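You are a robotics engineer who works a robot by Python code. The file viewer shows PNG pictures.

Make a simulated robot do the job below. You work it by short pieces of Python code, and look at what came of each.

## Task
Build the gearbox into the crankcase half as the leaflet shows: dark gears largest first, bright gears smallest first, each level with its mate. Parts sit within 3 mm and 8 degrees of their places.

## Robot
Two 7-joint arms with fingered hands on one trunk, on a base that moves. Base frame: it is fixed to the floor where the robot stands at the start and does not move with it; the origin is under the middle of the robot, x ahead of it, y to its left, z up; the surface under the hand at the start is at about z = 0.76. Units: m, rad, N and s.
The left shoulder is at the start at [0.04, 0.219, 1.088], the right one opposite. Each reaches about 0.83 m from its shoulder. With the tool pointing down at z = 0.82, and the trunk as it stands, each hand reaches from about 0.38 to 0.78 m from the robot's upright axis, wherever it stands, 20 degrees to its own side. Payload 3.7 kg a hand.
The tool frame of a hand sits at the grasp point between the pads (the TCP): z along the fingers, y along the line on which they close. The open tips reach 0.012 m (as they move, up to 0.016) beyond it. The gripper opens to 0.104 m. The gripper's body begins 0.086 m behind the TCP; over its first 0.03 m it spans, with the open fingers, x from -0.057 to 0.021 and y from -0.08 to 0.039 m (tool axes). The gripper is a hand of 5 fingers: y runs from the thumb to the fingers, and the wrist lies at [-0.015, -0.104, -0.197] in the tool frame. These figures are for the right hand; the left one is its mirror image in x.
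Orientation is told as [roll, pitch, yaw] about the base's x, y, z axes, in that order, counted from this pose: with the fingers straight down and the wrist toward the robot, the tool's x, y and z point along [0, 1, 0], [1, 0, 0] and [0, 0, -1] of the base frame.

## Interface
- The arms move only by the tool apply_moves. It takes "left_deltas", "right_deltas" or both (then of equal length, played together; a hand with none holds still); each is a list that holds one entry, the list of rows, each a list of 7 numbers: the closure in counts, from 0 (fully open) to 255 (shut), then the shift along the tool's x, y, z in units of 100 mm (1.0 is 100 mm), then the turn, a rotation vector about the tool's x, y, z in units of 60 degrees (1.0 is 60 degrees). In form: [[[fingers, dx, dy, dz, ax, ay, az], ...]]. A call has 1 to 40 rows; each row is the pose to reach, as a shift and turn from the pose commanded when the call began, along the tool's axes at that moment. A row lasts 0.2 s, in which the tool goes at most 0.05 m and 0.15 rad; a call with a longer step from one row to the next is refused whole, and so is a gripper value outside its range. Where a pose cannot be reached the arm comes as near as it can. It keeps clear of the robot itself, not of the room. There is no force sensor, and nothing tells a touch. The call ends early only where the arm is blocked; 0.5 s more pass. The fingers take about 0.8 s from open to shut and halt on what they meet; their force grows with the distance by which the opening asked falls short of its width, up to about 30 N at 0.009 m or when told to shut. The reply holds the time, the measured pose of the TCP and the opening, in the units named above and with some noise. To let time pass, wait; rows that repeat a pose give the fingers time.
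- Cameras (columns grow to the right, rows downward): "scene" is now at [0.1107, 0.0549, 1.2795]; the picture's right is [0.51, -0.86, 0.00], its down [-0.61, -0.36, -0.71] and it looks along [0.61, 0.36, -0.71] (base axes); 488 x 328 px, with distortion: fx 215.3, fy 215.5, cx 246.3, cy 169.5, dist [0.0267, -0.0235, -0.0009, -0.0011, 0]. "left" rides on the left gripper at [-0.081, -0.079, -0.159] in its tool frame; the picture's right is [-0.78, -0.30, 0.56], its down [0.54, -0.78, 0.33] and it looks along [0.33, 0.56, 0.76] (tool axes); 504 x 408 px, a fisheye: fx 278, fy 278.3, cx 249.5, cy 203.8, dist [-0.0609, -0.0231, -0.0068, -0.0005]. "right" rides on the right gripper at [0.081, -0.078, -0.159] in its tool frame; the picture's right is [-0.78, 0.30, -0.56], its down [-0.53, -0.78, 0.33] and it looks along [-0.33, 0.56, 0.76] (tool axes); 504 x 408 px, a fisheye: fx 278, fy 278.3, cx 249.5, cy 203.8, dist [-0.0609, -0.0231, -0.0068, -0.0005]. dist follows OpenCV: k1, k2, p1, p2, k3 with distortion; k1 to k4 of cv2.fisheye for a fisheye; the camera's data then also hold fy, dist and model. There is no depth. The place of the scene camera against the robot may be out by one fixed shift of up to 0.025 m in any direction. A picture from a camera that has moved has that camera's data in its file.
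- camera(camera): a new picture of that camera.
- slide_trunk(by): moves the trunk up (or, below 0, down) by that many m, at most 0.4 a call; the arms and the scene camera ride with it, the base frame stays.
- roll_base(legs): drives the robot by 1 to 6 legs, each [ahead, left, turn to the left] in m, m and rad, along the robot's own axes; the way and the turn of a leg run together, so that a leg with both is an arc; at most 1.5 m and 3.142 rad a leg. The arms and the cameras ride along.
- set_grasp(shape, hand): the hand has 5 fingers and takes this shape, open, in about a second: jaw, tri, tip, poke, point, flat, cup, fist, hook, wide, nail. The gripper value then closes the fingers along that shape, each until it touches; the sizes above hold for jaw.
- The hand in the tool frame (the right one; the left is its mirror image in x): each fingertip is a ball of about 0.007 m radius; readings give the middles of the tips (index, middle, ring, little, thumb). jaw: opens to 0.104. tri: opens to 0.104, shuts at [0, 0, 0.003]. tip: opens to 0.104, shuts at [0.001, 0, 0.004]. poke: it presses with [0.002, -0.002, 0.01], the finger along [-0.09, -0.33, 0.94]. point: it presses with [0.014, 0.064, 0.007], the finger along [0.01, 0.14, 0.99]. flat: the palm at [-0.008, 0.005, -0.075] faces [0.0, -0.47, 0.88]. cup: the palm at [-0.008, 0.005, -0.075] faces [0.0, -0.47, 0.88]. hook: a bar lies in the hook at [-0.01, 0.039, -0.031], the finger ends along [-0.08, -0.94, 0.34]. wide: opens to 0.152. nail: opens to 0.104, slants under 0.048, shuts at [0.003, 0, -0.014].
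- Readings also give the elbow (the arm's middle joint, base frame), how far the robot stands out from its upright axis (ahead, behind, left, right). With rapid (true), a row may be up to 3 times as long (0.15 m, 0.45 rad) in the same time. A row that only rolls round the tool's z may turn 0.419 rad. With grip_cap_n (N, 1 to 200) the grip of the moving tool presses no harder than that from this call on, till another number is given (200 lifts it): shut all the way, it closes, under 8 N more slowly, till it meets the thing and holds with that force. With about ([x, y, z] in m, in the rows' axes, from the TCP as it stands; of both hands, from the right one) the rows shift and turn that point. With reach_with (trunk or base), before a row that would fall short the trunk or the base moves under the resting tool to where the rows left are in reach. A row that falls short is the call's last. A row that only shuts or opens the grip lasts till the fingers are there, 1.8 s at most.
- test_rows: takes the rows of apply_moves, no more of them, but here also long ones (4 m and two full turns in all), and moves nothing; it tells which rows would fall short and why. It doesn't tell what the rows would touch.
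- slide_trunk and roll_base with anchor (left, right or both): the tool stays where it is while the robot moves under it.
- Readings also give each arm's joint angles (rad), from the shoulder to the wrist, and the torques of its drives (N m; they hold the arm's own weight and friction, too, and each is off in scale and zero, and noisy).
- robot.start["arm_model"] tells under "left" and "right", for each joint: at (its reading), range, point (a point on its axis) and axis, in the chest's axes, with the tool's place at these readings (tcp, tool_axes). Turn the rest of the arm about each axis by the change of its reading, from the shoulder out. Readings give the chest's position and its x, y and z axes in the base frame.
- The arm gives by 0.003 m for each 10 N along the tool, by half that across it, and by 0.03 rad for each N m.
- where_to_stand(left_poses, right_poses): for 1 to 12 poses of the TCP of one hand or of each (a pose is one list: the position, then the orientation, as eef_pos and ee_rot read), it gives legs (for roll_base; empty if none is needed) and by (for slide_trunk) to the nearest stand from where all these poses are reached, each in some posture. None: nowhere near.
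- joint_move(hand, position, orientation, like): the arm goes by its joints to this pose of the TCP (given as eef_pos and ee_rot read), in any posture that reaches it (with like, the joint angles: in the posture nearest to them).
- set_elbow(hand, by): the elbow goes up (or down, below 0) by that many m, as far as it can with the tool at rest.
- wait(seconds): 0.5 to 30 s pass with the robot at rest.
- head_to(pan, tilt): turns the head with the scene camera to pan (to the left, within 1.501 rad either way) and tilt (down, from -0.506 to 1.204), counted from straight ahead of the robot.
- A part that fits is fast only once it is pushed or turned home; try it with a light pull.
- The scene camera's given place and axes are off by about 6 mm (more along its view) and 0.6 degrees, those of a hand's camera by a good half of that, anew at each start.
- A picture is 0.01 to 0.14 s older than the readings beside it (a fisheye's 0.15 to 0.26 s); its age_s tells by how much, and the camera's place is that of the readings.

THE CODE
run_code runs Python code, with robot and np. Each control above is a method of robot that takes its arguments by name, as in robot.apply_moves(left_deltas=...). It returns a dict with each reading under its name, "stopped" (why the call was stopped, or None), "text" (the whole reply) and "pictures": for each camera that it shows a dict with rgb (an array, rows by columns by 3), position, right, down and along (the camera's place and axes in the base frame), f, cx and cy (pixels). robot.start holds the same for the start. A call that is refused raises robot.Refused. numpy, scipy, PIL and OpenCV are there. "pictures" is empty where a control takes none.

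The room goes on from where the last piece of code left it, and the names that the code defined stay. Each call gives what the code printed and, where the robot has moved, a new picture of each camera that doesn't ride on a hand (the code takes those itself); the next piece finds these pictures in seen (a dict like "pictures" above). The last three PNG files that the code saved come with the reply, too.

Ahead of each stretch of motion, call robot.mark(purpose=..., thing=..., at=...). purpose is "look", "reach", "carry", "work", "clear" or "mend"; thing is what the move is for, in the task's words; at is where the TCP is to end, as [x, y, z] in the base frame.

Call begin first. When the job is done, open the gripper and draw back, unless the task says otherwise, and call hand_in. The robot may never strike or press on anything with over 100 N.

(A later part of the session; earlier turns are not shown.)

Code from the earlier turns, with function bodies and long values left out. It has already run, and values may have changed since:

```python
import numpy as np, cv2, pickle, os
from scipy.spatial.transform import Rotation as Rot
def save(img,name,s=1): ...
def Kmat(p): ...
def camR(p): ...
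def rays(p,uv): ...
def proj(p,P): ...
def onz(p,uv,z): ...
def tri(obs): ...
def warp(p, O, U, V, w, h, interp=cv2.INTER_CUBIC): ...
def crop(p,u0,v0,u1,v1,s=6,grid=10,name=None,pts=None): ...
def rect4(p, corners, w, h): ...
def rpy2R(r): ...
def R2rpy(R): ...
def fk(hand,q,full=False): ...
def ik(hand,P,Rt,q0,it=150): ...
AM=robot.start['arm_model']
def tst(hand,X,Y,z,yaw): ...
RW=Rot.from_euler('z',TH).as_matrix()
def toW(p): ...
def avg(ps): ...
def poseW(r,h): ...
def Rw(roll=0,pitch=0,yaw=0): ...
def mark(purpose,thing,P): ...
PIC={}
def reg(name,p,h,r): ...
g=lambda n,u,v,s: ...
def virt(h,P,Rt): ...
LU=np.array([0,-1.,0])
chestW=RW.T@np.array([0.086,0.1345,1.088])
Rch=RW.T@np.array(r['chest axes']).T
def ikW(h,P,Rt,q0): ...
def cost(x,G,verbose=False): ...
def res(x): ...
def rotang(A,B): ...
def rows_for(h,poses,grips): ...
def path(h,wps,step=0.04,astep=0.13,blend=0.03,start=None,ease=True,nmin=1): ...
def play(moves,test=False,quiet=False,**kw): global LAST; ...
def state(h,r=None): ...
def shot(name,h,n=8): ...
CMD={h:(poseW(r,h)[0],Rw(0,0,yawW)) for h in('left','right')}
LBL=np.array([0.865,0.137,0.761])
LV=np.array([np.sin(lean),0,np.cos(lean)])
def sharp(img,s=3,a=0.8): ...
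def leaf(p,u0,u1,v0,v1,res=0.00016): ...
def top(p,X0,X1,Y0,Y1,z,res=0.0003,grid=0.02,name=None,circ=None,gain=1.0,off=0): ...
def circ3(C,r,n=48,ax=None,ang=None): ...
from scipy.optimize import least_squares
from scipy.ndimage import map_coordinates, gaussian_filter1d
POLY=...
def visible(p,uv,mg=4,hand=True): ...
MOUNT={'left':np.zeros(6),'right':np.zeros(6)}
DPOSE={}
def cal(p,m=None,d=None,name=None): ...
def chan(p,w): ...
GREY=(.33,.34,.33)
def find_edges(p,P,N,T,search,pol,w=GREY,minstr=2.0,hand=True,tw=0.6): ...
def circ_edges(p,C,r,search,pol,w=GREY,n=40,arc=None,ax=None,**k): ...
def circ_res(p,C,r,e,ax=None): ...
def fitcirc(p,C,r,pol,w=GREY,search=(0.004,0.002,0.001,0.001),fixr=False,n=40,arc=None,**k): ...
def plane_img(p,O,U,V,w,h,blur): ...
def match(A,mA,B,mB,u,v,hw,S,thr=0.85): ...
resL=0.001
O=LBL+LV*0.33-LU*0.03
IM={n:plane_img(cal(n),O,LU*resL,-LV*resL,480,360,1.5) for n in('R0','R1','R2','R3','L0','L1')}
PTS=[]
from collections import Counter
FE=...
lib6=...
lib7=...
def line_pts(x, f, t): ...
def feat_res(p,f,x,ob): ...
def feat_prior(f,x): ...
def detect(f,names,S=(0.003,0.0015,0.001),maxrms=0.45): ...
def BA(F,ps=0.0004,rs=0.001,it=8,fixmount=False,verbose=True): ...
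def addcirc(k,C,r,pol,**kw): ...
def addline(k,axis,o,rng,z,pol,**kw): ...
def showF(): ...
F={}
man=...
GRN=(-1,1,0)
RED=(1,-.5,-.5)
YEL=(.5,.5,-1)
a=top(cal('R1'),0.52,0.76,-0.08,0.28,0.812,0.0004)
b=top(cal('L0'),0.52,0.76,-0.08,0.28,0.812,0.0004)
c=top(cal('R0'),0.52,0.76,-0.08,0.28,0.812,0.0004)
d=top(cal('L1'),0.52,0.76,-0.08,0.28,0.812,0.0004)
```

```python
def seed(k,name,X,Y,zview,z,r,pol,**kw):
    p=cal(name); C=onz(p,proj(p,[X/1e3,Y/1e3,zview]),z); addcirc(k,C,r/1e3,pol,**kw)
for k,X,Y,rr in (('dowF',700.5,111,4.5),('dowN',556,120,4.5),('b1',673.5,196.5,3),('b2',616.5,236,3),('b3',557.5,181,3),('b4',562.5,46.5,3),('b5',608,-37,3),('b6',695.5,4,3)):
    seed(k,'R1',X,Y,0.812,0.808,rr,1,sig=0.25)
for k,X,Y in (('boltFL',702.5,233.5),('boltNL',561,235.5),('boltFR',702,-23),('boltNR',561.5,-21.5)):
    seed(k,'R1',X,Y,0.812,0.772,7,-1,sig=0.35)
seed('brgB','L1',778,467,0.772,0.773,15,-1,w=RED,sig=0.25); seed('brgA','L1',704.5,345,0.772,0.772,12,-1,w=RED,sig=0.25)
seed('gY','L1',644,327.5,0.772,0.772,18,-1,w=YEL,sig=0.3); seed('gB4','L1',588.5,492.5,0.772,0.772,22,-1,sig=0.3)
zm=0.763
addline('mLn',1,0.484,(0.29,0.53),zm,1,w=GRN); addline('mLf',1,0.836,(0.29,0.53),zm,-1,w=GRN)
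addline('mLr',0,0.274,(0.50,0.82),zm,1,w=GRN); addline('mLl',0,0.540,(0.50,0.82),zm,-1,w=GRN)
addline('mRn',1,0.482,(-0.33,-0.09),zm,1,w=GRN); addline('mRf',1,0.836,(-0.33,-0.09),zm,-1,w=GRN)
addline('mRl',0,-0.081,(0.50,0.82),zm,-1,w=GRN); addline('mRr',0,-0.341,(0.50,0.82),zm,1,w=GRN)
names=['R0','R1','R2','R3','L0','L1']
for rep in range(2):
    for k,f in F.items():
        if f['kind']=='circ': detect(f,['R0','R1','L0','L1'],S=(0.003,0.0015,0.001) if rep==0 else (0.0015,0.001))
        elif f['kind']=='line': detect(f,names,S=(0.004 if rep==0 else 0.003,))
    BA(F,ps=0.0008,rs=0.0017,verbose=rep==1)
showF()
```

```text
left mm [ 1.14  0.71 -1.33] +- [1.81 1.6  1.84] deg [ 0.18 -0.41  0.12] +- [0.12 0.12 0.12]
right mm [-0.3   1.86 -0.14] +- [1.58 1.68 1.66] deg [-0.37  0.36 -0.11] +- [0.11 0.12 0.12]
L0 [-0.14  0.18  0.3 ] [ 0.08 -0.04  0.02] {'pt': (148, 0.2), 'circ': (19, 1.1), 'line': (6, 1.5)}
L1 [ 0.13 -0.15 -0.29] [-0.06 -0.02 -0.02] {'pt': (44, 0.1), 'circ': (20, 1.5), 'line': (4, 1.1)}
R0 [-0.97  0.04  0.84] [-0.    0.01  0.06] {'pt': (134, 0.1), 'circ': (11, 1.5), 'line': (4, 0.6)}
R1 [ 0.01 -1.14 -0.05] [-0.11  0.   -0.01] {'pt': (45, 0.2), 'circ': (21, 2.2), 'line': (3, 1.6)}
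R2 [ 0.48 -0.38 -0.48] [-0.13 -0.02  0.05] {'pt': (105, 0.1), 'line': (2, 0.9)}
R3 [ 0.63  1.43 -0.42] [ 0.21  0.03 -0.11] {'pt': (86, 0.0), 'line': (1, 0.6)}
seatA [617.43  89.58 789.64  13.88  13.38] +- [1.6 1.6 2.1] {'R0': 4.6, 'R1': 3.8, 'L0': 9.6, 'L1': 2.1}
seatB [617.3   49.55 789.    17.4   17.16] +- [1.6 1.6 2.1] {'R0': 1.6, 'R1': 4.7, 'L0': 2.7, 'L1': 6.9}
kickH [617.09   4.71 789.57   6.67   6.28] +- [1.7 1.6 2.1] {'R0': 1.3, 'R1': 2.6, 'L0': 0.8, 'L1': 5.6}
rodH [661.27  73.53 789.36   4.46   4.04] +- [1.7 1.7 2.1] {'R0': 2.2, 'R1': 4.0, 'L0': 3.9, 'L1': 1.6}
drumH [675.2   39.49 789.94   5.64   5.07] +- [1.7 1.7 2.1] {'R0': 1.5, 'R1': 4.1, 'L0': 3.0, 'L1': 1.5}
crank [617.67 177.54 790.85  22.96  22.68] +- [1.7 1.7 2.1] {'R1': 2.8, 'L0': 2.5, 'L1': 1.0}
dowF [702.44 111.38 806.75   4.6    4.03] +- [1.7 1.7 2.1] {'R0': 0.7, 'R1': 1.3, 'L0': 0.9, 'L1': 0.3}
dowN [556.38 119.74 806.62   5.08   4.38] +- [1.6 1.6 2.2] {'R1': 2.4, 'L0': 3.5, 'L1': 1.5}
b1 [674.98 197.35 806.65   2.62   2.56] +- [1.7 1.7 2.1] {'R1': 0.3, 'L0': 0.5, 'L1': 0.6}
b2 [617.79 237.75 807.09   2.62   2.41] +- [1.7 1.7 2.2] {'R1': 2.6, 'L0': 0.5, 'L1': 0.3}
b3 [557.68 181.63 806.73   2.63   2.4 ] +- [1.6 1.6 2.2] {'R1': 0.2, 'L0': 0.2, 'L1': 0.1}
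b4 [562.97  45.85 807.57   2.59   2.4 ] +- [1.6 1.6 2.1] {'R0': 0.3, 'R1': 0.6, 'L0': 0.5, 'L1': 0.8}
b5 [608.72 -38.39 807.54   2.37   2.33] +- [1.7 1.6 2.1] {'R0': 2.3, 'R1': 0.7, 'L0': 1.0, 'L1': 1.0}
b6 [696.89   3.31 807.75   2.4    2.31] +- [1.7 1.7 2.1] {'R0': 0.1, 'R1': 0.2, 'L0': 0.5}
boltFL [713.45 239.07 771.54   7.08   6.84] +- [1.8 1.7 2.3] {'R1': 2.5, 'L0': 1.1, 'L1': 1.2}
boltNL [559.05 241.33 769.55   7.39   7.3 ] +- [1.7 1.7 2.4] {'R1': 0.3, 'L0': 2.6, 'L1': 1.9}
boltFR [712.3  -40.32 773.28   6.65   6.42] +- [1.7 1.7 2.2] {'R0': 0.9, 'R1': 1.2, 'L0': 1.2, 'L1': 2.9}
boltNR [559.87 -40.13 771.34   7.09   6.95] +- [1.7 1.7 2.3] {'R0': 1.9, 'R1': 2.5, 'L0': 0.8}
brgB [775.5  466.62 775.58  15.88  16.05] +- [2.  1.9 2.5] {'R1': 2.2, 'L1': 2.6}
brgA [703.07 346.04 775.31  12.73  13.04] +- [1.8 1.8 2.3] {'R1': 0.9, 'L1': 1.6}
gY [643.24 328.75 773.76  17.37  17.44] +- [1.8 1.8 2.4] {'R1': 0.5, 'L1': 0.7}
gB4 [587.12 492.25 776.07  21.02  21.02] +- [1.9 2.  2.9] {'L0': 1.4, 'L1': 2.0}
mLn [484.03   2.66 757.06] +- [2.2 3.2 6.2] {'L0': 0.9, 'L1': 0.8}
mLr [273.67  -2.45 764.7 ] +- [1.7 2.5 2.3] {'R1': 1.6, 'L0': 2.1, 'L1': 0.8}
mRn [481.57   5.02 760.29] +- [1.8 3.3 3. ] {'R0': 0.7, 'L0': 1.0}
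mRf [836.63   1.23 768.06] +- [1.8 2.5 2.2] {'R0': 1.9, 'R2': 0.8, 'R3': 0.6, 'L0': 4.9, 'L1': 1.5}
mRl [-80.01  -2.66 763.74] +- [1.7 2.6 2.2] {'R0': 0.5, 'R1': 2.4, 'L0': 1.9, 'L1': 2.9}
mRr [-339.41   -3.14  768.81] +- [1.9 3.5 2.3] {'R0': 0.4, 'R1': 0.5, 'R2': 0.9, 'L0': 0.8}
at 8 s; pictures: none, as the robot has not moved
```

```python
mark('reach','small bearing',[0.703,0.346,0.78])
r=robot.set_grasp(shape='tri',hand='left'); LAST=r
print(r['left_fingertips'],r['left_finger_gap']); state('left'); state('right')
p=shot('L1b','left',12); save(p['rgb'],'a.png',2.5)
q=shot('R3b','right',4); print(q['position'],PIC['R3']['position'],q['along'],PIC['R3']['along']); print(p['position'],PIC['L1']['position'],p['along'],PIC['L1']['along'])
for yaw in (0,-20,-40):
    ps=path('left',[([0.703,0.346,0.86],Rw(0,0,yaw)),([0.703,0.346,0.78],Rw(0,0,yaw)),([0.703,0.346,0.85],Rw(0,0,yaw)),([0.617,0.09,0.85],Rw(0,0,yaw)),([0.617,0.09,0.80],Rw(0,0,yaw))])
    t=play({'left':(ps,0)},test=True)
```

```text
[[-0.0079, 0.0577, 0.0037], [0.0089, 0.0589, 0.0042], [0.0253, -0.0082, -0.0505], [0.0355, -0.0094, -0.0559], [0.0001, -0.0585, 0.0026]] 0.102
left t 9.1 P [0.4785 0.4617 1.0826] rpy [-0.1  0.1 -0.6] err mm [-0.1 -0.4  0.1] deg [-0.11  0.12 -0.06] gap 0.102 q [0.084, 1.552, 0.696, 2.155, 1.634, -1.691, 0.576]
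right t 9.1 P [ 0.8638 -0.2513  0.9376] rpy [-16.3 -16.6  -1.9] err mm [-2.1  0.5  1.7] deg [-0.28  0.26 -0.09] gap 0.1038 q [1.532, 0.641, -1.484, 1.089, 0.75, -0.948, 0.658]
[ 0.75686278 -0.12477471  1.0397    ] [ 0.75740056 -0.12480288  1.0404    ] [ 0.69500959 -0.56004265 -0.45090343] [ 0.69527187 -0.55796312 -0.45307195]
[0.3989832 0.3814213 1.2425   ] [0.39901137 0.38195908 1.2424    ] [ 0.55791841  0.32705201 -0.76273457] [ 0.55791158  0.32673041 -0.76287739]
every row is in reach
left fingertips at the last pose, as now bent (base frame): [[0.577, 0.355, 0.799], [0.571, 0.371, 0.798], [0.503, 0.357, 0.853], [0.497, 0.367, 0.858], [0.467, 0.313, 0.8]]
every row is in reach
left fingertips at the last pose, as now bent (base frame): [[0.579, 0.335, 0.799], [0.579, 0.352, 0.798], [0.511, 0.362, 0.853], [0.509, 0.373, 0.858], [0.462, 0.333, 0.8]]
every row is in reach
left fingertips at the last pose, as now bent (base frame): [[0.575, 0.315, 0.799], [0.58, 0.331, 0.798], [0.52, 0.364, 0.853], [0.522, 0.375, 0.858], [0.464, 0.353, 0.8]]
at 9 s; pictures: scene, a.png
```

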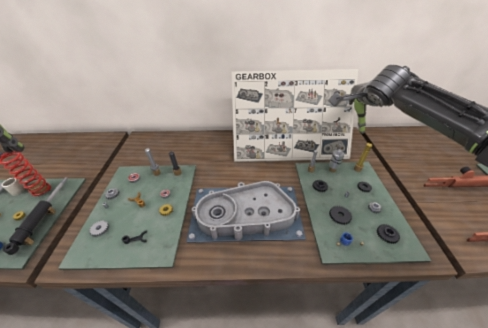

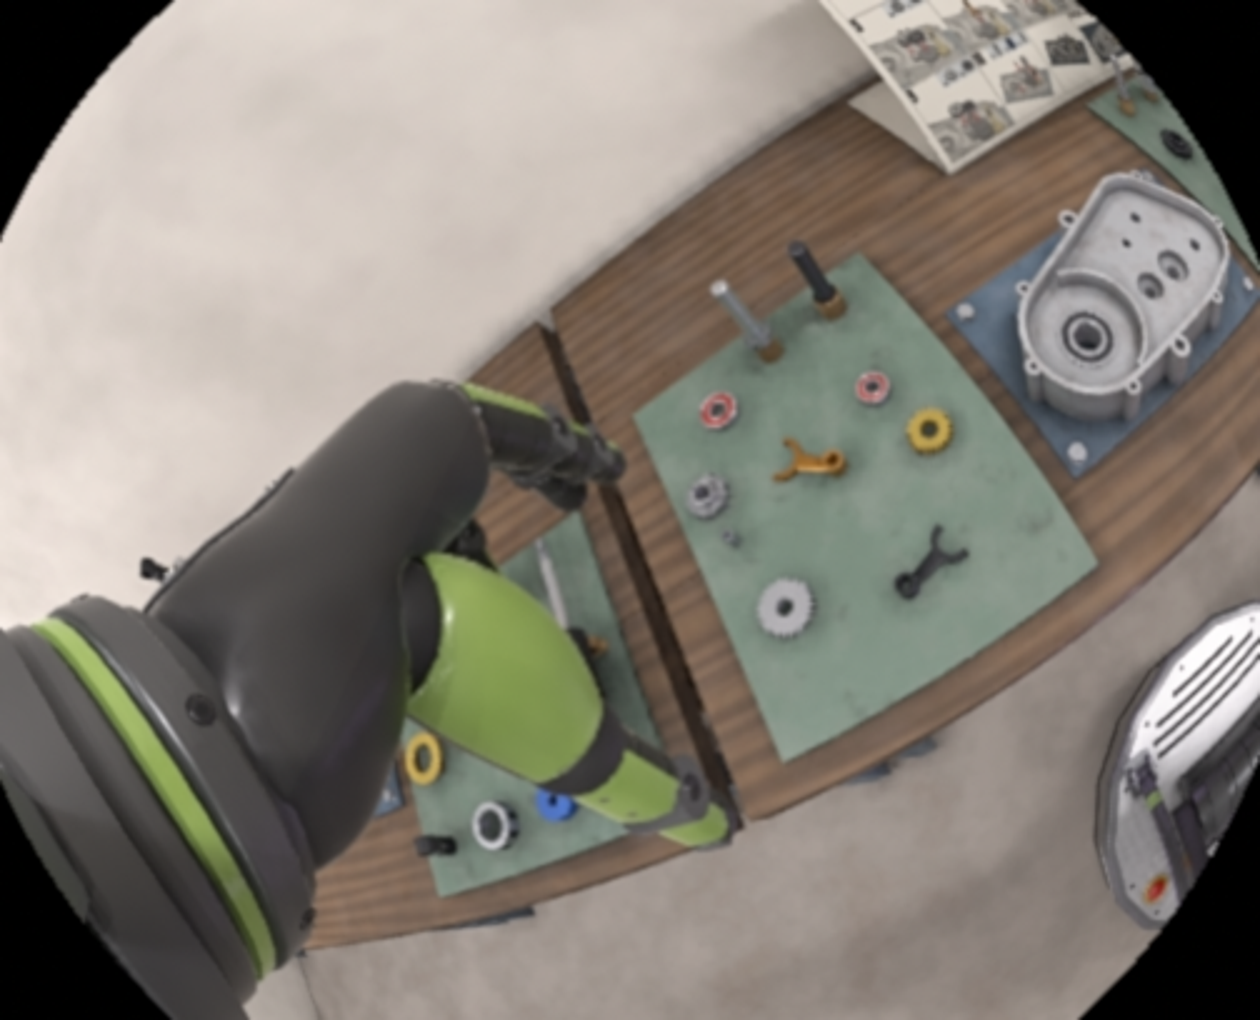

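```python
a=chan(PIC['R3'],GREY)[20:280,40:240]; b=chan(PIC['R3b'],GREY)[20:280,40:240]
print('img shift',cv2.phaseCorrelate(a,b,cv2.createHanningWindow((200,260),cv2.CV_32F)),'pose shift',proj(PIC['R3b'],LBL+LU*.3+LV*.12)-proj(PIC['R3'],LBL+LU*.3+LV*.12))
def gv(gap): return 255*(1-gap/0.104)
def ramp(a,b,n,k=None):
    k=k or n; return [a+(b-a)*min(1,(i+1)/k) for i in range(n)]
WR=(np.array([0.715,-0.115,0.885]),Rw(0,0,60))
c=virt('right',*WR); print(c['position'],proj(c,[[0.617,0.09,0.79],[0.617,0.05,0.79],[0.617,0.05,0.88],[0.556,0.12,0.81]]))
pl=path('left',[([0.690,0.352,0.88],Rw(0,0,-20)),([0.703,0.346,0.815],Rw(0,0,-20))])
pr=path('right',[([0.78,-0.19,0.95],Rw(-5,-5,25)),WR])
mv={'left':(pl,ramp(0,gv(0.046),len(pl),len(pl)-2)),'right':(pr,0)}
t=play(mv,test=True)
```

```text
img shift ((-2.220937923669723, -3.3151679010186967), 0.9914519926000525) pose shift [[-0.24613079 -0.51081077]]
[ 0.60563083 -0.14124792  1.04404492] [[112.81973908  92.46558385]
 [107.23766259 118.17396668]
 [125.9938919   60.01703663]
 [ 78.04740043  60.27231333]]
every row is in reach
left fingertips at the last pose, as now bent (base frame): [[0.55, 0.603, 0.814], [0.55, 0.62, 0.812], [0.482, 0.631, 0.867], [0.48, 0.642, 0.872], [0.433, 0.601, 0.815]]
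right fingertips at the last pose, as now bent (base frame): [[0.696, 0.251, 0.884], [0.713, 0.251, 0.883], [0.729, 0.249, 0.887], [0.744, 0.246, 0.906], [0.691, 0.134, 0.885]]
at 9 s; pictures: scene
```

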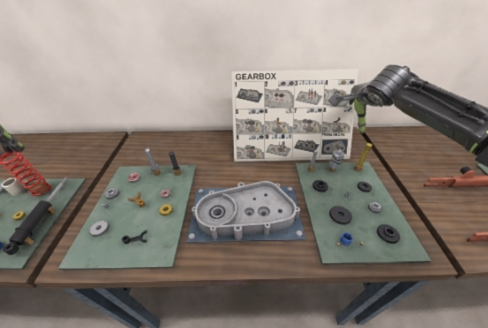

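```python
def settle(t=0.5):
    global LAST
    LAST=robot.wait(seconds=t); return LAST
mark('reach','small bearing',[0.703,0.346,0.78])
r=play(mv); settle(); state('left'); state('right'); print(LAST['left_fingertips'])
pL=shot('L2','left',12); pR=shot('R4','right',12)
save(pL['rgb'],'a.png',2.5); save(pR['rgb'],'b.png',2.5)
```

```text
left t 12.6 P [0.7    0.3448 0.8147] rpy [ -0.2   0.3 -20. ] err mm [-3.  -1.2 -0.3] deg [-0.1   0.4   0.01] gap 0.0456 q [-1.11, 2.367, 0.611, 1.628, 1.51, -0.36, 0.588]
right t 12.6 P [ 0.7148 -0.1167  0.8881] rpy [ 0.1  0.1 59.8] err mm [-0.2 -1.7  3.1] deg [-0.04  0.16 -0.23] gap 0.1038 q [1.426, 0.756, -1.321, 1.306, 1.768, -1.133, -0.583]
left t 13.1 P [0.7    0.3448 0.8148] rpy [ -0.3   0.3 -19.9] err mm [-3.  -1.2 -0.2] deg [-0.15  0.42  0.07] gap 0.0456 q [-1.11, 2.367, 0.611, 1.628, 1.511, -0.36, 0.588]
right t 13.1 P [ 0.7149 -0.1167  0.888 ] rpy [ 0.1  0.1 59.8] err mm [-0.1 -1.7  3. ] deg [-0.04  0.16 -0.23] gap 0.1038 q [1.426, 0.756, -1.321, 1.306, 1.768, -1.133, -0.583]
[[-0.0084, 0.0297, 0.004], [0.0093, 0.0303, 0.0041], [0.0246, -0.0073, -0.0546], [0.0368, -0.0077, -0.0606], [0.0004, -0.0309, 0.0031]]
at 13 s; pictures: scene, a.png, b.png
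```

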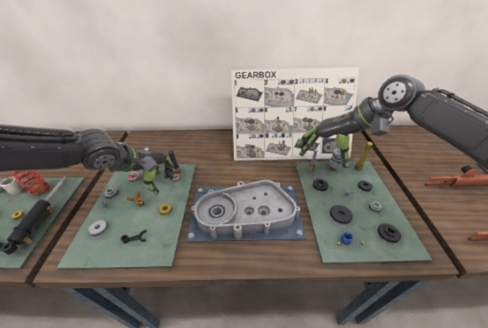

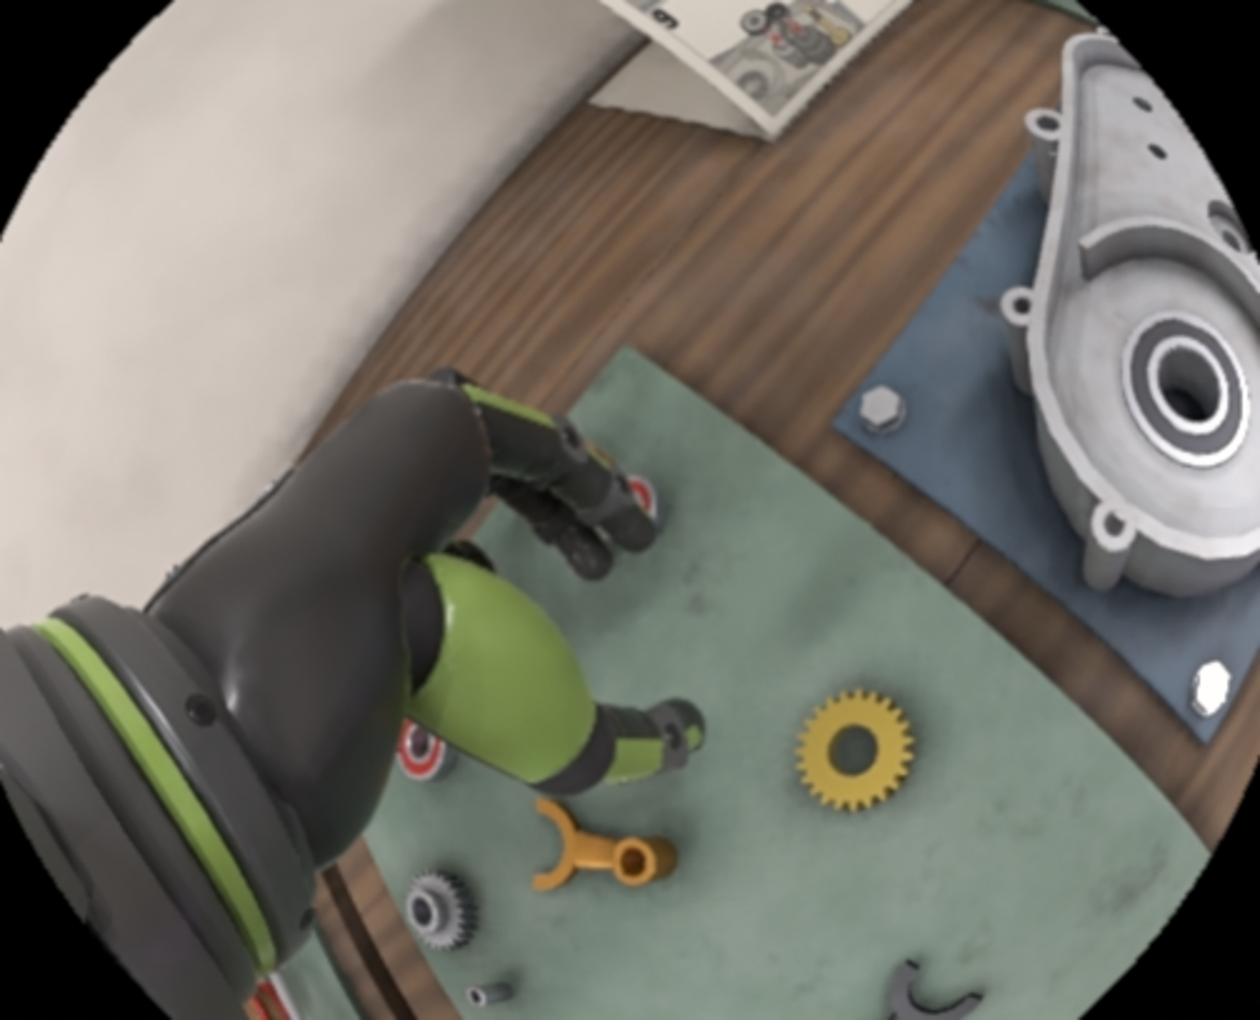

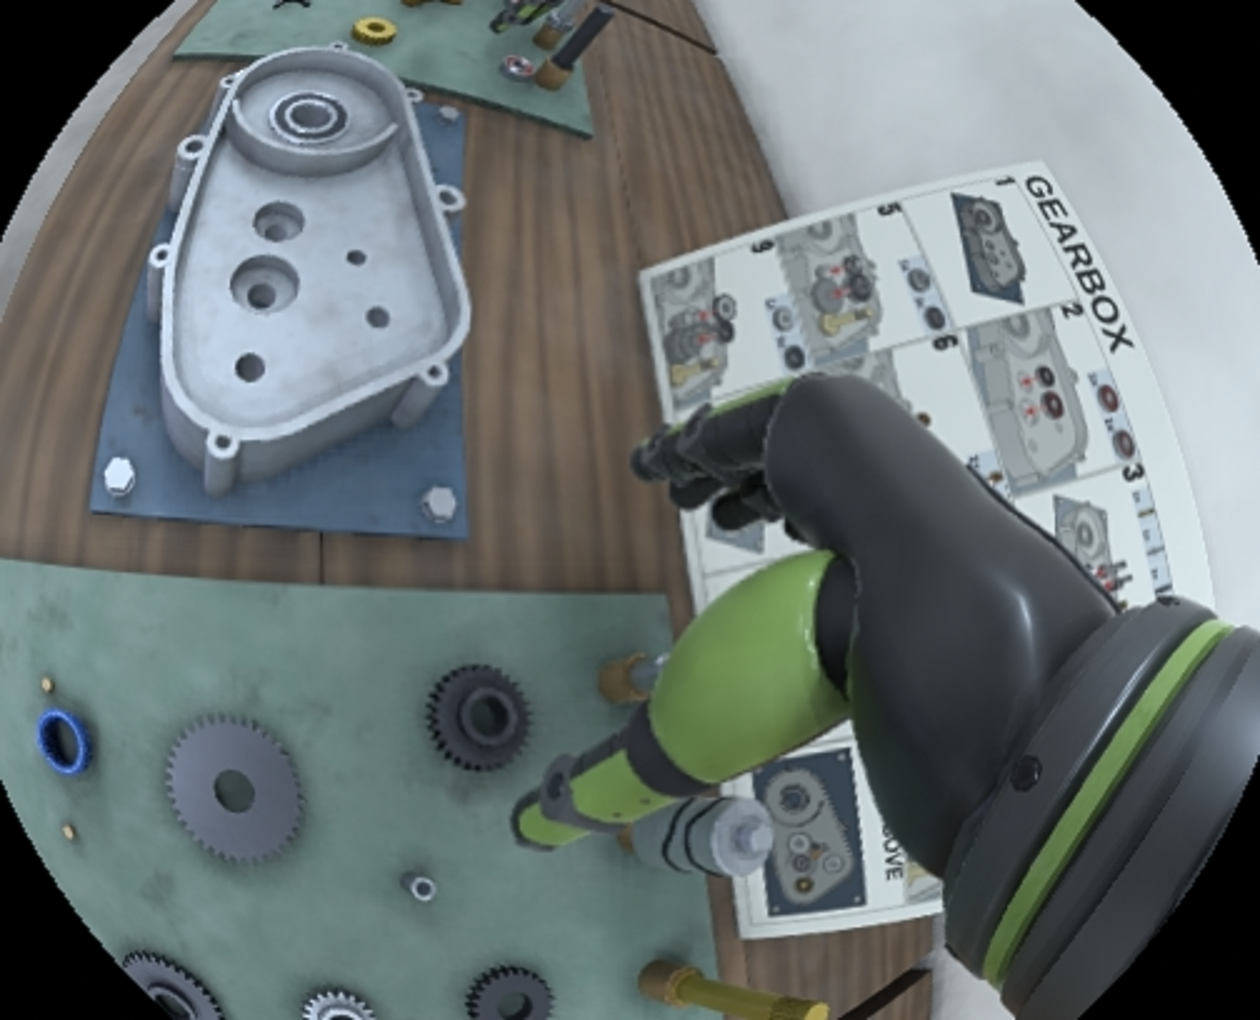

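```python
print(LAST['left_elbow'],RW.T@LAST['left_elbow'],RW.T@LAST['right_elbow'],LAST['chest position'],LAST['chest axes'],LAST['robot x, y, heading'],LAST['trunk travel left (down, up)'])
q0=LAST['left_joint angles']; qB=[1.4,0.5,-1.3,1.3,0.9,-1.1,0.6]
for nm,P in [('here',[0.703,0.346,0.78]),('seatA',[0.617,0.09,0.80]),('seatB',[0.617,0.05,0.80]),('seatB hi',[0.617,0.05,0.90]),('kick hi',[0.617,0.005,0.89]),('rod',[0.661,0.073,0.87]),('shaft',[0.797,0.33,0.86]),('brgB',[0.775,0.467,0.78]),('fork',[0.55,0.40,0.78])]:
    for lab,qq in (('now',q0),('alt',qB)):
        o=[]
        for yaw in (-90,-60,-30,0,30):
            q,e,mg=ikW('left',np.array(P),Rw(0,0,yaw),qq); o.append('%d:%s%.2f'%(yaw,'ok' if e<0.002 else 'NO',mg))
        print(nm,lab,o)
print(ikW('left',np.array([0.703,0.346,0.83]),Rw(0,0,-20),qB))
for P in ([0.617,0.05,0.80],[0.617,0.005,0.89]):
    ps=path('left',[([0.68,0.25,0.89],Rw(0,0,-20)),(P,Rw(0,0,-20))]); t=play({'left':(ps,None)},test=True)
```

```text
[0.1414, 0.6302, 1.177] [0.39269844 0.51277084 1.177     ] [ 0.41194053 -0.3396089   1.0578    ] [0.0867, 0.1335, 1.0866] [[0.9116, 0.4111, -0.0025], [-0.4111, 0.9116, -0.0001], [0.0022, 0.0011, 1.0]] [0.0844, 0.1313, 0.424] [-0.325, 0.146]
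here now ['-90:NO0.02', '-60:NO0.02', '-30:NO0.02', '0:NO0.02', '30:NO0.02']
here alt ['-90:ok0.53', '-60:ok0.86', '-30:ok1.00', '0:ok0.85', '30:ok0.60']
seatA now ['-90:NO0.02', '-60:NO0.02', '-30:NO0.02', '0:NO0.02', '30:NO0.02']
seatA alt ['-90:ok0.83', '-60:ok0.79', '-30:ok0.66', '0:ok0.52', '30:ok0.35']
seatB now ['-90:NO0.02', '-60:NO0.02', '-30:NO0.02', '0:NO0.02', '30:NO0.02']
seatB alt ['-90:ok0.74', '-60:ok0.82', '-30:ok0.73', '0:ok0.51', '30:ok0.34']
seatB hi now ['-90:NO0.02', '-60:NO0.02', '-30:NO0.02', '0:NO0.02', '30:NO0.02']
seatB hi alt ['-90:ok0.76', '-60:ok0.81', '-30:ok0.69', '0:ok0.54', '30:ok0.39']
kick hi now ['-90:NO0.02', '-60:NO0.02', '-30:NO0.02', '0:NO0.02', '30:NO0.02']
kick hi alt ['-90:ok0.64', '-60:ok0.70', '-30:ok0.65', '0:ok0.50', '30:ok0.30']
rod now ['-90:NO0.02', '-60:NO0.02', '-30:NO0.02', '0:NO0.02', '30:NO0.02']
rod alt ['-90:ok0.73', '-60:ok0.83', '-30:ok0.80', '0:ok0.58', '30:ok0.40']
shaft now ['-90:NO0.02', '-60:NO0.02', '-30:NO0.02', '0:NO0.02', '30:NO0.02']
shaft alt ['-90:NO0.02', '-60:ok0.53', '-30:ok0.92', '0:ok0.87', '30:ok0.64']
brgB now ['-90:NO0.02', '-60:NO0.02', '-30:NO0.02', '0:NO0.02', '30:NO0.02']
brgB alt ['-90:NO0.07', '-60:NO0.02', '-30:ok0.78', '0:ok1.08', '30:ok0.87']
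fork now ['-90:ok0.02', '-60:ok0.17', '-30:ok0.39', '0:ok0.31', '30:ok0.16']
fork alt ['-90:ok0.70', '-60:ok0.68', '-30:ok0.47', '0:ok0.31', '30:ok0.28']
(array([ 1.12843685,  0.95383125, -1.14196401,  1.62479509,  1.13594234,
       -1.02184596,  0.31443106]), np.float64(2.97288499666469e-16), np.float64(0.8884749055525178))
left hand would fall short: row 6, 7, 8, 9, 10, 11 (row 6: joint 1, 2 at its end (1 is at the shoulder); short by 0.011 m and 0.0 rad; another posture of the arm reaches the last pose; with reach_with the robot looks for a place from which the rows are in reach)
left fingertips at the last pose, as now bent (base frame): [[0.568, 0.296, 0.798], [0.567, 0.313, 0.798], [0.529, 0.326, 0.857], [0.527, 0.338, 0.863], [0.507, 0.299, 0.799]]
left hand would fall short: row 7, 8, 9, 10, 11, 12 (row 7: joint 1, 2 at its end (1 is at the shoulder); short by 0.032 m and 0.0 rad; another posture of the arm reaches the last pose; with reach_with the robot looks for a place from which the rows are in reach)
left fingertips at the last pose, as now bent (base frame): [[0.587, 0.255, 0.888], [0.586, 0.272, 0.888], [0.547, 0.285, 0.947], [0.545, 0.297, 0.953], [0.526, 0.258, 0.889]]
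at 13 s; pictures: scene
```

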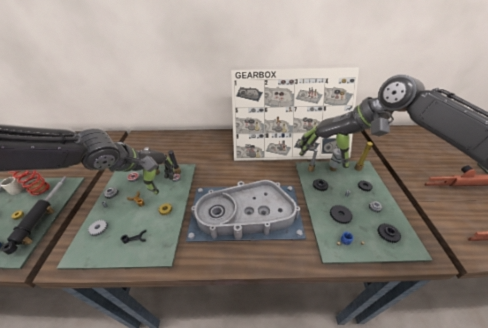

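```python
def fkW(h,q):
    P,Rt,pts,axs=fk(h,q,True); return chestW+Rch@P,Rch@Rt,(Rch@pts.T).T+chestW
def ik_near(h,P,Rt,q0,it=60):
    rg=np.array(AM[h]['range']); q=np.array(q0,float); P=Rch.T@(np.array(P)-chestW); Rt=Rch.T@Rt
    def f(q):
        p,R=fk(h,q); return np.r_[(P-p)*100,30*Rot.from_matrix(Rt@R.T).as_rotvec(),0.05*(q-q0)]
    s=least_squares(f,np.clip(q,rg[:,0]+0.041,rg[:,1]-0.041),bounds=(rg[:,0]+0.04,rg[:,1]-0.04)); return s.x,np.linalg.norm(s.fun[:6])/100
def sweep(qa,qb):
    Pa=fkW('left',qa)[0]; Pb=fkW('left',qb)[0]; out=[]
    for t in np.linspace(0,1,9):
        P,Rt,pts=fkW('left',qa+(qb-qa)*t); u=np.clip((P-Pa)@(Pb-Pa)/max(1e-9,(Pb-Pa)@(Pb-Pa)),0,1)
        out.append(np.r_[P,np.linalg.norm(P-Pa-u*(Pb-Pa)),pts[3],np.degrees(R2rpy(Rt))/100])
    return np.array(out)
np.set_printoptions(suppress=True,linewidth=200)
q0=np.array(LAST['left_joint angles'])
for Pa,Pb in (([0.66,0.38,0.93],[0.68,0.36,0.93]),([0.60,0.44,0.93],[0.68,0.36,0.93]),([0.56,0.46,0.93],[0.66,0.36,0.92])):
    qa,e=ik_near('left',Pa,Rw(0,0,-20),q0); qb,e2,_=ikW('left',np.array(Pb),Rw(0,0,-20),qB)
    print(qa.round(2),e,qb.round(2)); print(sweep(qa,qb).round(3))
P=onz(PIC['S1'],[[12,152]],0.9); print('spring top about',P)
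```

```text
[-0.8   2.13  0.66  1.79  1.7  -0.67  0.33] 1.1135347502476405e-06 [ 1.38  1.06 -1.19  1.73  1.31 -1.18  0.32]
[[ 0.66   0.38   0.93   0.     0.317  0.564  1.202  0.    -0.    -0.2  ]
 [ 0.645  0.472  0.952  0.096  0.263  0.587  1.199  0.026 -0.015 -0.099]
 [ 0.62   0.534  0.953  0.161  0.221  0.605  1.175  0.013 -0.024 -0.018]
 [ 0.601  0.561  0.936  0.191  0.197  0.616  1.138 -0.024 -0.022  0.03 ]
 [ 0.598  0.554  0.911  0.186  0.196  0.62   1.096 -0.066 -0.012  0.04 ]
 [ 0.611  0.52   0.892  0.153  0.217  0.616  1.06  -0.098 -0.003  0.011]
 [ 0.635  0.468  0.888  0.101  0.255  0.606  1.039 -0.104 -0.    -0.048]
 [ 0.659  0.411  0.902  0.042  0.302  0.59   1.039 -0.074 -0.002 -0.124]
 [ 0.68   0.36   0.93   0.     0.348  0.568  1.063  0.     0.    -0.2  ]]
[-0.7   1.78  0.71  1.92  1.61 -0.88  0.18] 1.7485560724542949e-06 [ 1.38  1.06 -1.19  1.73  1.31 -1.18  0.32]
[[ 0.6    0.44   0.93   0.     0.239  0.61   1.138  0.     0.    -0.2  ]
 [ 0.592  0.483  0.929  0.044  0.213  0.616  1.122 -0.008 -0.006 -0.13 ]
 [ 0.587  0.506  0.919  0.068  0.199  0.619  1.098 -0.033 -0.01  -0.081]
 [ 0.589  0.508  0.905  0.073  0.2    0.619  1.07  -0.066 -0.01  -0.056]
 [ 0.6    0.491  0.892  0.064  0.214  0.615  1.045 -0.094 -0.008 -0.056]
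 [ 0.618  0.461  0.887  0.051  0.241  0.608  1.028 -0.108 -0.007 -0.079]
 [ 0.639  0.425  0.891  0.042  0.276  0.597  1.024 -0.101 -0.006 -0.117]
 [ 0.661  0.388  0.906  0.025  0.314  0.584  1.036 -0.065 -0.004 -0.161]
 [ 0.68   0.36   0.93   0.     0.348  0.568  1.063  0.     0.    -0.2  ]]
[-0.02  2.   -0.16  2.02  1.88 -0.59  0.03] 5.104314429802118e-06 [ 1.34  1.11 -1.18  1.82  1.29 -1.16  0.36]
[[ 0.56   0.46   0.93   0.     0.2    0.592  1.218  0.     0.    -0.2  ]
 [ 0.557  0.48   0.925  0.021  0.183  0.605  1.185 -0.023 -0.012 -0.157]
 [ 0.559  0.488  0.914  0.032  0.177  0.615  1.149 -0.049 -0.017 -0.128]
 [ 0.567  0.483  0.902  0.036  0.184  0.619  1.115 -0.073 -0.018 -0.116]
 [ 0.58   0.467  0.893  0.041  0.201  0.619  1.085 -0.089 -0.016 -0.118]
 [ 0.597  0.444  0.888  0.042  0.227  0.615  1.062 -0.093 -0.012 -0.132]
 [ 0.618  0.416  0.891  0.035  0.26   0.606  1.05  -0.081 -0.007 -0.153]
 [ 0.639  0.388  0.901  0.021  0.297  0.594  1.049 -0.05  -0.003 -0.178]
 [ 0.66   0.36   0.92   0.     0.333  0.577  1.06   0.     0.    -0.2  ]]
spring top about [0.74464056 0.74293411 0.9       ]
at 13 s; pictures: none, as the robot has not moved
```

```python
Pa=np.array([0.625,0.415,0.93]); Pb=np.array([0.685,0.355,0.915]); Rl=Rw(0,0,-20)
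mark('mend','left arm posture, to reach the bearing seats',Pb)
r=play({'left':(path('left',[([0.69,0.352,0.87],Rl),(Pa,Rl)]),None)})
qa=np.array(r['left_joint angles']); qb,e2,_=ikW('left',Pb,Rl,qB); sw=sweep(qa,qb); print(qb.round(2)); print(sw.round(3))
if sw[:,3].max()<0.18 and sw[:,2].min()>0.868:
    r=robot.joint_move(hand='left',position=(RW@Pb).tolist(),orientation=R2rpy(RW@Rl).tolist(),like=qb.tolist()); LAST=r; CMD['left']=(Pb,Rl)
    print(r['stopped']); settle(); state('left'); state('right')
    pL=shot('L3','left',12); save(pL['rgb'],'a.png',2.5); pR=shot('R4b','right',8)
```

```text
left t 15.1 P [0.6222 0.4146 0.931 ] rpy [ -0.4   0.2 -19.9] err mm [-2.8 -0.4  1. ] deg [-0.3   0.35  0.07] gap 0.0456 q [-0.63, 1.97, 0.553, 1.885, 1.695, -0.737, 0.251]
[ 1.34  1.04 -1.19  1.71  1.28 -1.16  0.33]
[[ 0.622  0.413  0.935  0.     0.27   0.59   1.186 -0.002  0.002 -0.2  ]
 [ 0.611  0.477  0.94   0.065  0.231  0.605  1.169  0.001 -0.01  -0.115]
 [ 0.598  0.516  0.931  0.105  0.205  0.615  1.14  -0.021 -0.017 -0.053]
 [ 0.593  0.528  0.913  0.12   0.196  0.619  1.104 -0.054 -0.016 -0.019]
 [ 0.6    0.515  0.893  0.112  0.205  0.618  1.069 -0.087 -0.01  -0.016]
 [ 0.617  0.484  0.88   0.089  0.231  0.612  1.042 -0.106 -0.005 -0.041]
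 [ 0.64   0.441  0.879  0.064  0.268  0.601  1.029 -0.103 -0.003 -0.087]
 [ 0.663  0.395  0.891  0.036  0.311  0.585  1.033 -0.068 -0.003 -0.144]
 [ 0.685  0.355  0.915  0.     0.352  0.564  1.056  0.     0.    -0.2  ]]
None
left t 19.9 P [0.6852 0.3552 0.9147] rpy [ -0.    0.1 -20. ] err mm [ 0.2  0.2 -0.3] deg [ 0.02  0.05 -0.04] gap 0.0456 q [1.321, 1.028, -1.138, 1.719, 1.272, -1.189, 0.326]
right t 19.9 P [ 0.7149 -0.1171  0.8879] rpy [ 0.1  0.1 59.8] err mm [-0.1 -2.1  2.9] deg [-0.04  0.16 -0.23] gap 0.1038 q [1.443, 0.759, -1.344, 1.304, 1.784, -1.126, -0.585]
at 20 s; pictures: scene, a.png
```

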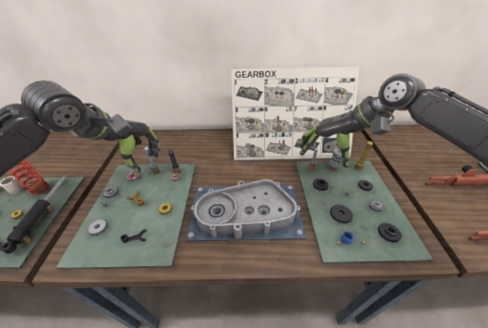

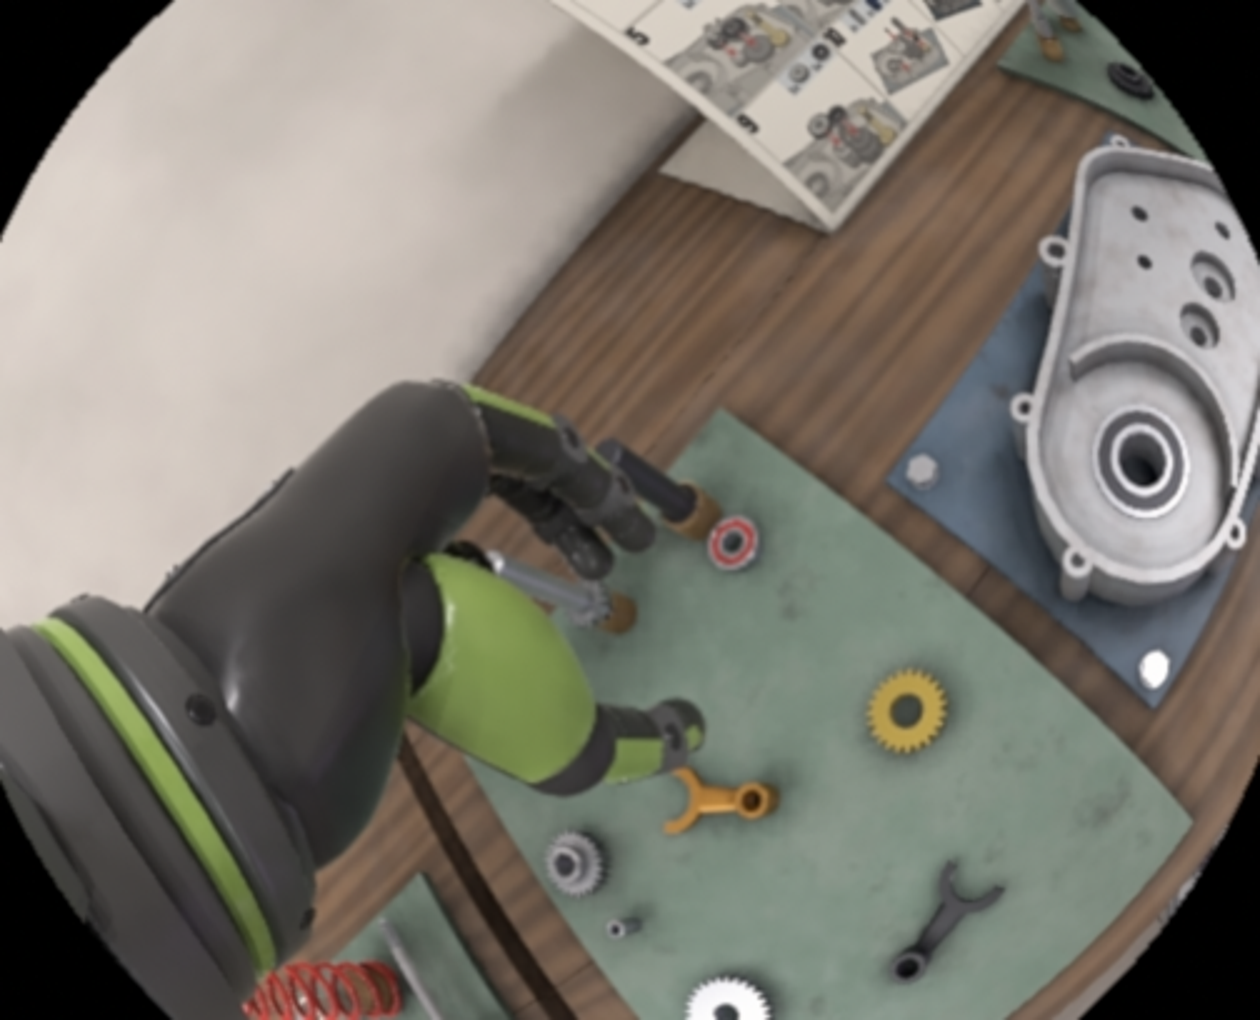

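```python
lib8='''
def handpoly(name):
    p=cal(name); h=p['cam']; P,Rt=p['tcp']; m=np.zeros((440,560),np.uint8)
    mir=(lambda a:np.array(a,float)) if h=='right' else (lambda a:np.array(a,float)*[-1,1]+[500,0])
    cv2.fillPoly(m,[(mir([(303,170),(322,147),(352,153),(392,185),(449,238),(520,238),(520,420),(388,420),(372,352),(340,317),(336,287),(330,222),(306,206)])+20).astype(np.int32)],255)
    cv2.fillPoly(m,[(mir([(333,220),(338,287),(285,318),(258,300),(258,262),(280,236),(305,222)])+20).astype(np.int32)],255)
    tips=proj(p,P+np.array(p['tips'])@Rt.T)
    for i,b,mid in ((0,(315,168),(280,185)),(1,(315,195),(290,203)),(2,(320,205),None),(3,(325,215),None),(4,(285,292),None)):
        pts=[mir([b])[0]]+([mir([mid])[0]] if mid else [])+[tips[i]]
        for a,c in zip(pts[:-1],pts[1:]): cv2.line(m,tuple(int(v) for v in a+20),tuple(int(v) for v in c+20),255,34 if i==4 else 27)
    c=max(cv2.findContours(m,cv2.RETR_EXTERNAL,cv2.CHAIN_APPROX_SIMPLE)[0],key=cv2.contourArea)
    PIC[name]['poly']=(c.reshape(-1,2)-20).astype(np.float32)
def update(names,feats=None,S=(0.003,0.0015,0.001),**kw):
    for n in names:
        if 'poly' not in PIC[n]: handpoly(n)
    for rep in range(2):
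        for k,f in F.items():
            if f.get('gone') or f['kind']=='pt' or (feats is not None and k not in feats): continue
            detect(f,names,S=S if rep==0 else ((0.0012,0.001) if f['kind']=='circ' else (0.002,)))
        BA(F,verbose=False,**kw)
'''
open('lib8.py','w').write(lib8); exec(lib8)
PIC['R2']['loose']=6; PIC['R3']['loose']=6; PIC['R0']['loose']=2; PIC['L0']['loose']=2
new=['L2','L3','R4','R3b']
for n in new: handpoly(n)
# refit leaflet plane, then match patches into the new pictures
LP=np.array([f['x'] for k,f in F.items() if k.startswith('lf')]); c0=LP.mean(0); nrm=np.linalg.svd(LP-c0)[2][2]; print(c0,nrm,np.std((LP-c0)@nrm))
LU2=LU-nrm*(LU@nrm); LU2/=np.linalg.norm(LU2); LV2=np.cross(nrm,LU2); LV2*=np.sign(LV2[2]); O2=O-nrm*((O-c0)@nrm)
IM={n:plane_img(cal(n),O2,LU2*resL,-LV2*resL,480,360,1.5) for n in ['R2','R3']+new}
cnt=Counter()
for k,f in F.items():
    if not k.startswith('lf'): continue
    ref=list(f['obs'])[0]; d=rays(cal(ref),f['obs'][ref])[0]; o=cal(ref)['position']; X=o+d*((O2-o)@nrm)/(d@nrm)
    uf,vf=(X-O2)@LU2/resL,-(X-O2)@LV2/resL; u,v=int(round(uf)),int(round(vf))
    for n in new:
        m=match(IM[ref][0],IM[ref][1],IM[n][0],IM[n][1],u,v,14,10)
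        if m is not None: f['obs'][n]=proj(cal(n),O2+LU2*resL*(m[0]+uf-u)-LV2*resL*(m[1]+vf-v))[0]; cnt[n]+=1
print(cnt)
addcirc('gYbore',F['gY']['x'][:3],0.0072,1,w=YEL); detect(F['gYbore'],['R1','L1'])
addcirc('D1bore',[0.613,-0.165,0.775],0.008,1,w=(1,-1.6,1))
update(new); BA(F); showF()
```

```text
[ 0.93448999 -0.07328286  0.8995158 ] [-0.86399461 -0.00192034  0.50349739] 0.0024742424401810337
Counter({'R3b': 85, 'R4': 50, 'L3': 17})
left mm [ 1.02  2.11 -4.23] +- [1.13 0.87 1.19] deg [ 0.16 -0.5   0.14] +- [0.07 0.07 0.08]
right mm [-0.7   3.73 -2.17] +- [0.95 0.87 1.02] deg [-0.34  0.25 -0.18] +- [0.06 0.07 0.08]
L0 [-0.06  0.18 -0.52] [0.15 0.04 0.03] {'pt': (148, 0.2), 'circ': (19, 2.2), 'line': (6, 1.8)}
L1 [ 0.05  0.29 -0.32] [0.05 0.01 0.01] {'pt': (44, 0.1), 'circ': (21, 1.8), 'line': (4, 1.9)}
L2 [-0.16 -0.5   0.16] [-0.06  0.01  0.01] {'circ': (8, 5.4), 'line': (1, 0.2)}
L3 [-0.    0.2   0.31] [-0.02 -0.04 -0.03] {'pt': (17, 0.0), 'circ': (15, 2.3), 'line': (3, 2.1)}
R0 [-0.57 -0.39  0.57] [0.1  0.02 0.03] {'pt': (134, 0.1), 'circ': (11, 1.3), 'line': (4, 1.0)}
R1 [ 0.03 -0.14  0.16] [-0.02 -0.05 -0.04] {'pt': (45, 0.2), 'circ': (22, 2.8), 'line': (3, 6.0)}
R2 [0.51 0.49 0.43] [-0.1  -0.03 -0.07] {'pt': (105, 0.1), 'line': (2, 0.5)}
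R3 [ 0.43  3.71 -0.23] [ 0.27 -0.13 -0.3 ] {'pt': (86, 0.0), 'line': (1, 0.3)}
R3b [ 0.18  0.22 -0.27] [-0.01  0.05  0.05] {'pt': (85, 0.0), 'line': (1, 0.8)}
R4 [ 0.08 -0.14 -0.09] [-0.02 -0.01 -0.02] {'pt': (50, 0.0), 'circ': (19, 2.8), 'line': (4, 1.2)}
seatA [614.7   91.88 790.54  13.88  13.48] +- [0.6 0.6 1.6] {'R0': 4.0, 'R1': 4.0, 'L0': 13.9, 'L1': 2.0, 'L3': 11.4, 'R4': 4.4}
seatB [614.61  51.92 790.17  17.43  17.09] +- [0.6 0.6 1.6] {'R0': 1.9, 'R1': 5.4, 'L0': 3.2, 'L1': 7.0, 'L3': 17.0, 'R4': 3.6}
kickH [614.61   7.02 790.19   6.78   6.21] +- [0.6 0.6 1.6] {'R0': 2.0, 'R1': 2.9, 'L0': 1.8, 'L1': 4.6, 'L3': 2.9, 'R4': 5.3}
rodH [658.59  75.88 790.6    4.63   4.24] +- [0.6 0.6 1.6] {'R0': 1.1, 'R1': 8.9, 'L0': 9.4, 'L1': 1.4, 'L2': 6.6, 'L3': 1.8, 'R4': 3.6}
drumH [672.54  41.88 790.66   5.72   5.22] +- [0.6 0.6 1.6] {'R0': 1.3, 'R1': 4.7, 'L0': 6.3, 'L1': 1.7, 'L2': 4.2, 'L3': 1.0, 'R4': 2.8}
crank [614.89 179.81 792.33  22.9   22.99] +- [0.7 0.6 1.6] {'R1': 3.1, 'L0': 7.8, 'L1': 8.4, 'L2': 9.6, 'L3': 2.2, 'R4': 5.4}
dowF [699.6  113.65 808.16   4.7    4.49] +- [0.6 0.6 1.6] {'R0': 0.7, 'R1': 1.1, 'L0': 7.3, 'L1': 3.8, 'L2': 1.8, 'L3': 2.0, 'R4': 1.7}
dowN [553.72 122.02 808.04   5.01   4.36] +- [0.7 0.6 1.6] {'R1': 4.0, 'L0': 3.8, 'L1': 1.3, 'R4': 0.6}
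b1 [671.93 199.56 808.4    2.61   2.65] +- [0.7 0.6 1.6] {'R1': 0.9, 'L0': 0.4, 'L1': 0.7, 'L2': 2.4, 'L3': 2.3, 'R4': 1.6}
b2 [615.05 240.03 808.54   2.66   2.7 ] +- [0.7 0.6 1.6] {'R1': 3.1, 'L0': 3.8, 'L1': 1.8, 'L2': 11.4, 'L3': 5.2, 'R4': 0.6}
b3 [554.82 183.82 808.29   2.58   2.49] +- [0.7 0.6 1.6] {'R1': 0.8, 'L0': 0.7, 'L1': 0.4, 'L3': 1.7, 'R4': 0.9}
b4 [560.44  48.01 808.26   2.63   2.41] +- [0.6 0.6 1.6] {'R0': 0.5, 'R1': 0.5, 'L0': 0.3, 'L1': 1.1, 'R4': 0.6}
b5 [606.38 -36.22 807.84   2.63   2.38] +- [0.6 0.6 1.6] {'R0': 3.0, 'R1': 2.9, 'L0': 1.1, 'L1': 1.3, 'R4': 5.6}
b6 [694.41   5.64 808.43   2.54   2.48] +- [0.6 0.6 1.6] {'R0': 0.4, 'R1': 0.6, 'L0': 1.3, 'L3': 1.0, 'R4': 4.1}
boltFL [710.86 241.42 772.61   7.     6.9 ] +- [0.8 0.6 1.6] {'R1': 3.8, 'L0': 1.2, 'L1': 1.0, 'L2': 2.9, 'L3': 3.1, 'R4': 0.9}
boltNL [556.31 243.8  770.6    7.49   7.56] +- [0.8 0.7 1.8] {'R1': 0.8, 'L0': 2.2, 'L1': 5.3, 'L3': 5.2}
boltFR [710.12 -38.32 772.91   6.74   6.47] +- [0.6 0.6 1.7] {'R0': 1.3, 'R1': 1.3, 'L0': 1.7, 'L1': 3.9, 'R4': 2.8}
boltNR [557.92 -38.63 769.83   7.62   7.21] +- [0.6 0.6 1.7] {'R0': 7.7, 'R1': 8.3, 'L0': 2.9, 'R4': 13.8}
brgB [772.19 468.74 777.96  15.87  16.04] +- [1.2 0.9 2. ] {'R1': 2.6, 'L1': 2.8}
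brgA [700.   348.24 777.26  12.72  13.03] +- [0.9 0.7 1.8] {'R1': 0.9, 'L1': 1.7}
gY [640.19 330.76 775.65  17.31  17.3 ] +- [0.9 0.7 1.9] {'R1': 0.5, 'L1': 1.6, 'L3': 1.7}
gB4 [584.32 494.45 777.91  21.04  21.04] +- [1.2 1.1 2.3] {'L0': 1.5, 'L1': 2.0}
mLn [481.05   2.47 759.75] +- [1.5 2.8 5.9] {'L0': 0.9, 'L1': 0.8}
mLf [839.02   1.49 763.  ] +- [16.5  6.3 20. ] {'R4': 0.3}
mLr [275.85  -2.73 764.19] +- [0.7 1.6 1.6] {'R1': 7.5, 'L0': 3.2, 'L1': 3.0, 'L2': 0.2, 'L3': 1.3, 'R4': 5.0}
mRn [479.27   4.35 760.16] +- [0.7 3.  2.6] {'R0': 0.8, 'L0': 1.2}
mRf [833.85   2.64 768.37] +- [0.6 1.9 1.7] {'R0': 2.0, 'R2': 0.3, 'R3': 0.3, 'L0': 5.0, 'L1': 1.5, 'L3': 2.1, 'R4': 1.1, 'R3b': 0.8}
mRl [-77.33  -0.3  763.99] +- [0.6 1.7 1.7] {'R0': 1.3, 'R1': 6.0, 'L0': 2.3, 'L1': 2.3, 'L3': 11.2, 'R4': 1.2}
mRr [-336.51   -2.03  769.15] +- [1.  2.9 1.9] {'R0': 0.4, 'R1': 0.4, 'R2': 0.7, 'L0': 0.5}
gYbore [639.93 330.45 777.17   6.8    7.4 ] +- [0.8 0.7 1.7] {'R1': 2.8, 'L1': 110.7, 'L2': 10.0, 'L3': 7.1, 'R4': 28.6}
D1bore [ 609.73 -162.84  775.      8.53    8.53] +- [ 0.7  1.4 20. ] {'R4': 2.4}
at 20 s; pictures: none, as the robot has not moved
```

```python
def ballpts(p,C,r=0.007,n=24):
    d=C-p['position']; d/=np.linalg.norm(d); return proj(p,circ3(C,r,n,ax=d))
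def tipsW(p):
    P,Rt=p['tcp']; return P+np.array(p['tips'])@Rt.T
ims=[]
for n,bx in (('L3',(200,170,300,320)),('R4',(195,160,295,350))):
    p=cal(n); T=tipsW(p); pts=np.vstack([ballpts(p,T[i]) for i in (0,1,4)])
    q=dict(p); q['rgb']=np.clip(255*(p['rgbf']/255)**0.6,0,255).astype(np.uint8)
    ims.append(crop(q,*bx,s=6,pts=pts))
h=max(i.shape[0] for i in ims); save(np.hstack([np.pad(i,((0,h-i.shape[0]),(0,0),(0,0))) for i in ims]),'a.png')
p=cal('R4'); T=tipsW(PIC['L2']); crop(p,170,0,250,45,s=14,name='b.png',pts=np.vstack([ballpts(p,T[i]) for i in (0,1,4)]))
top(cal('L3'),0.62,0.74,0.29,0.45,0.7765,0.00015,grid=0.01,name='c.png',circ=[np.r_[F['brgA']['x'][:3],0.014]])
```

```text
at 20 s; pictures: a.png, b.png, c.png
```

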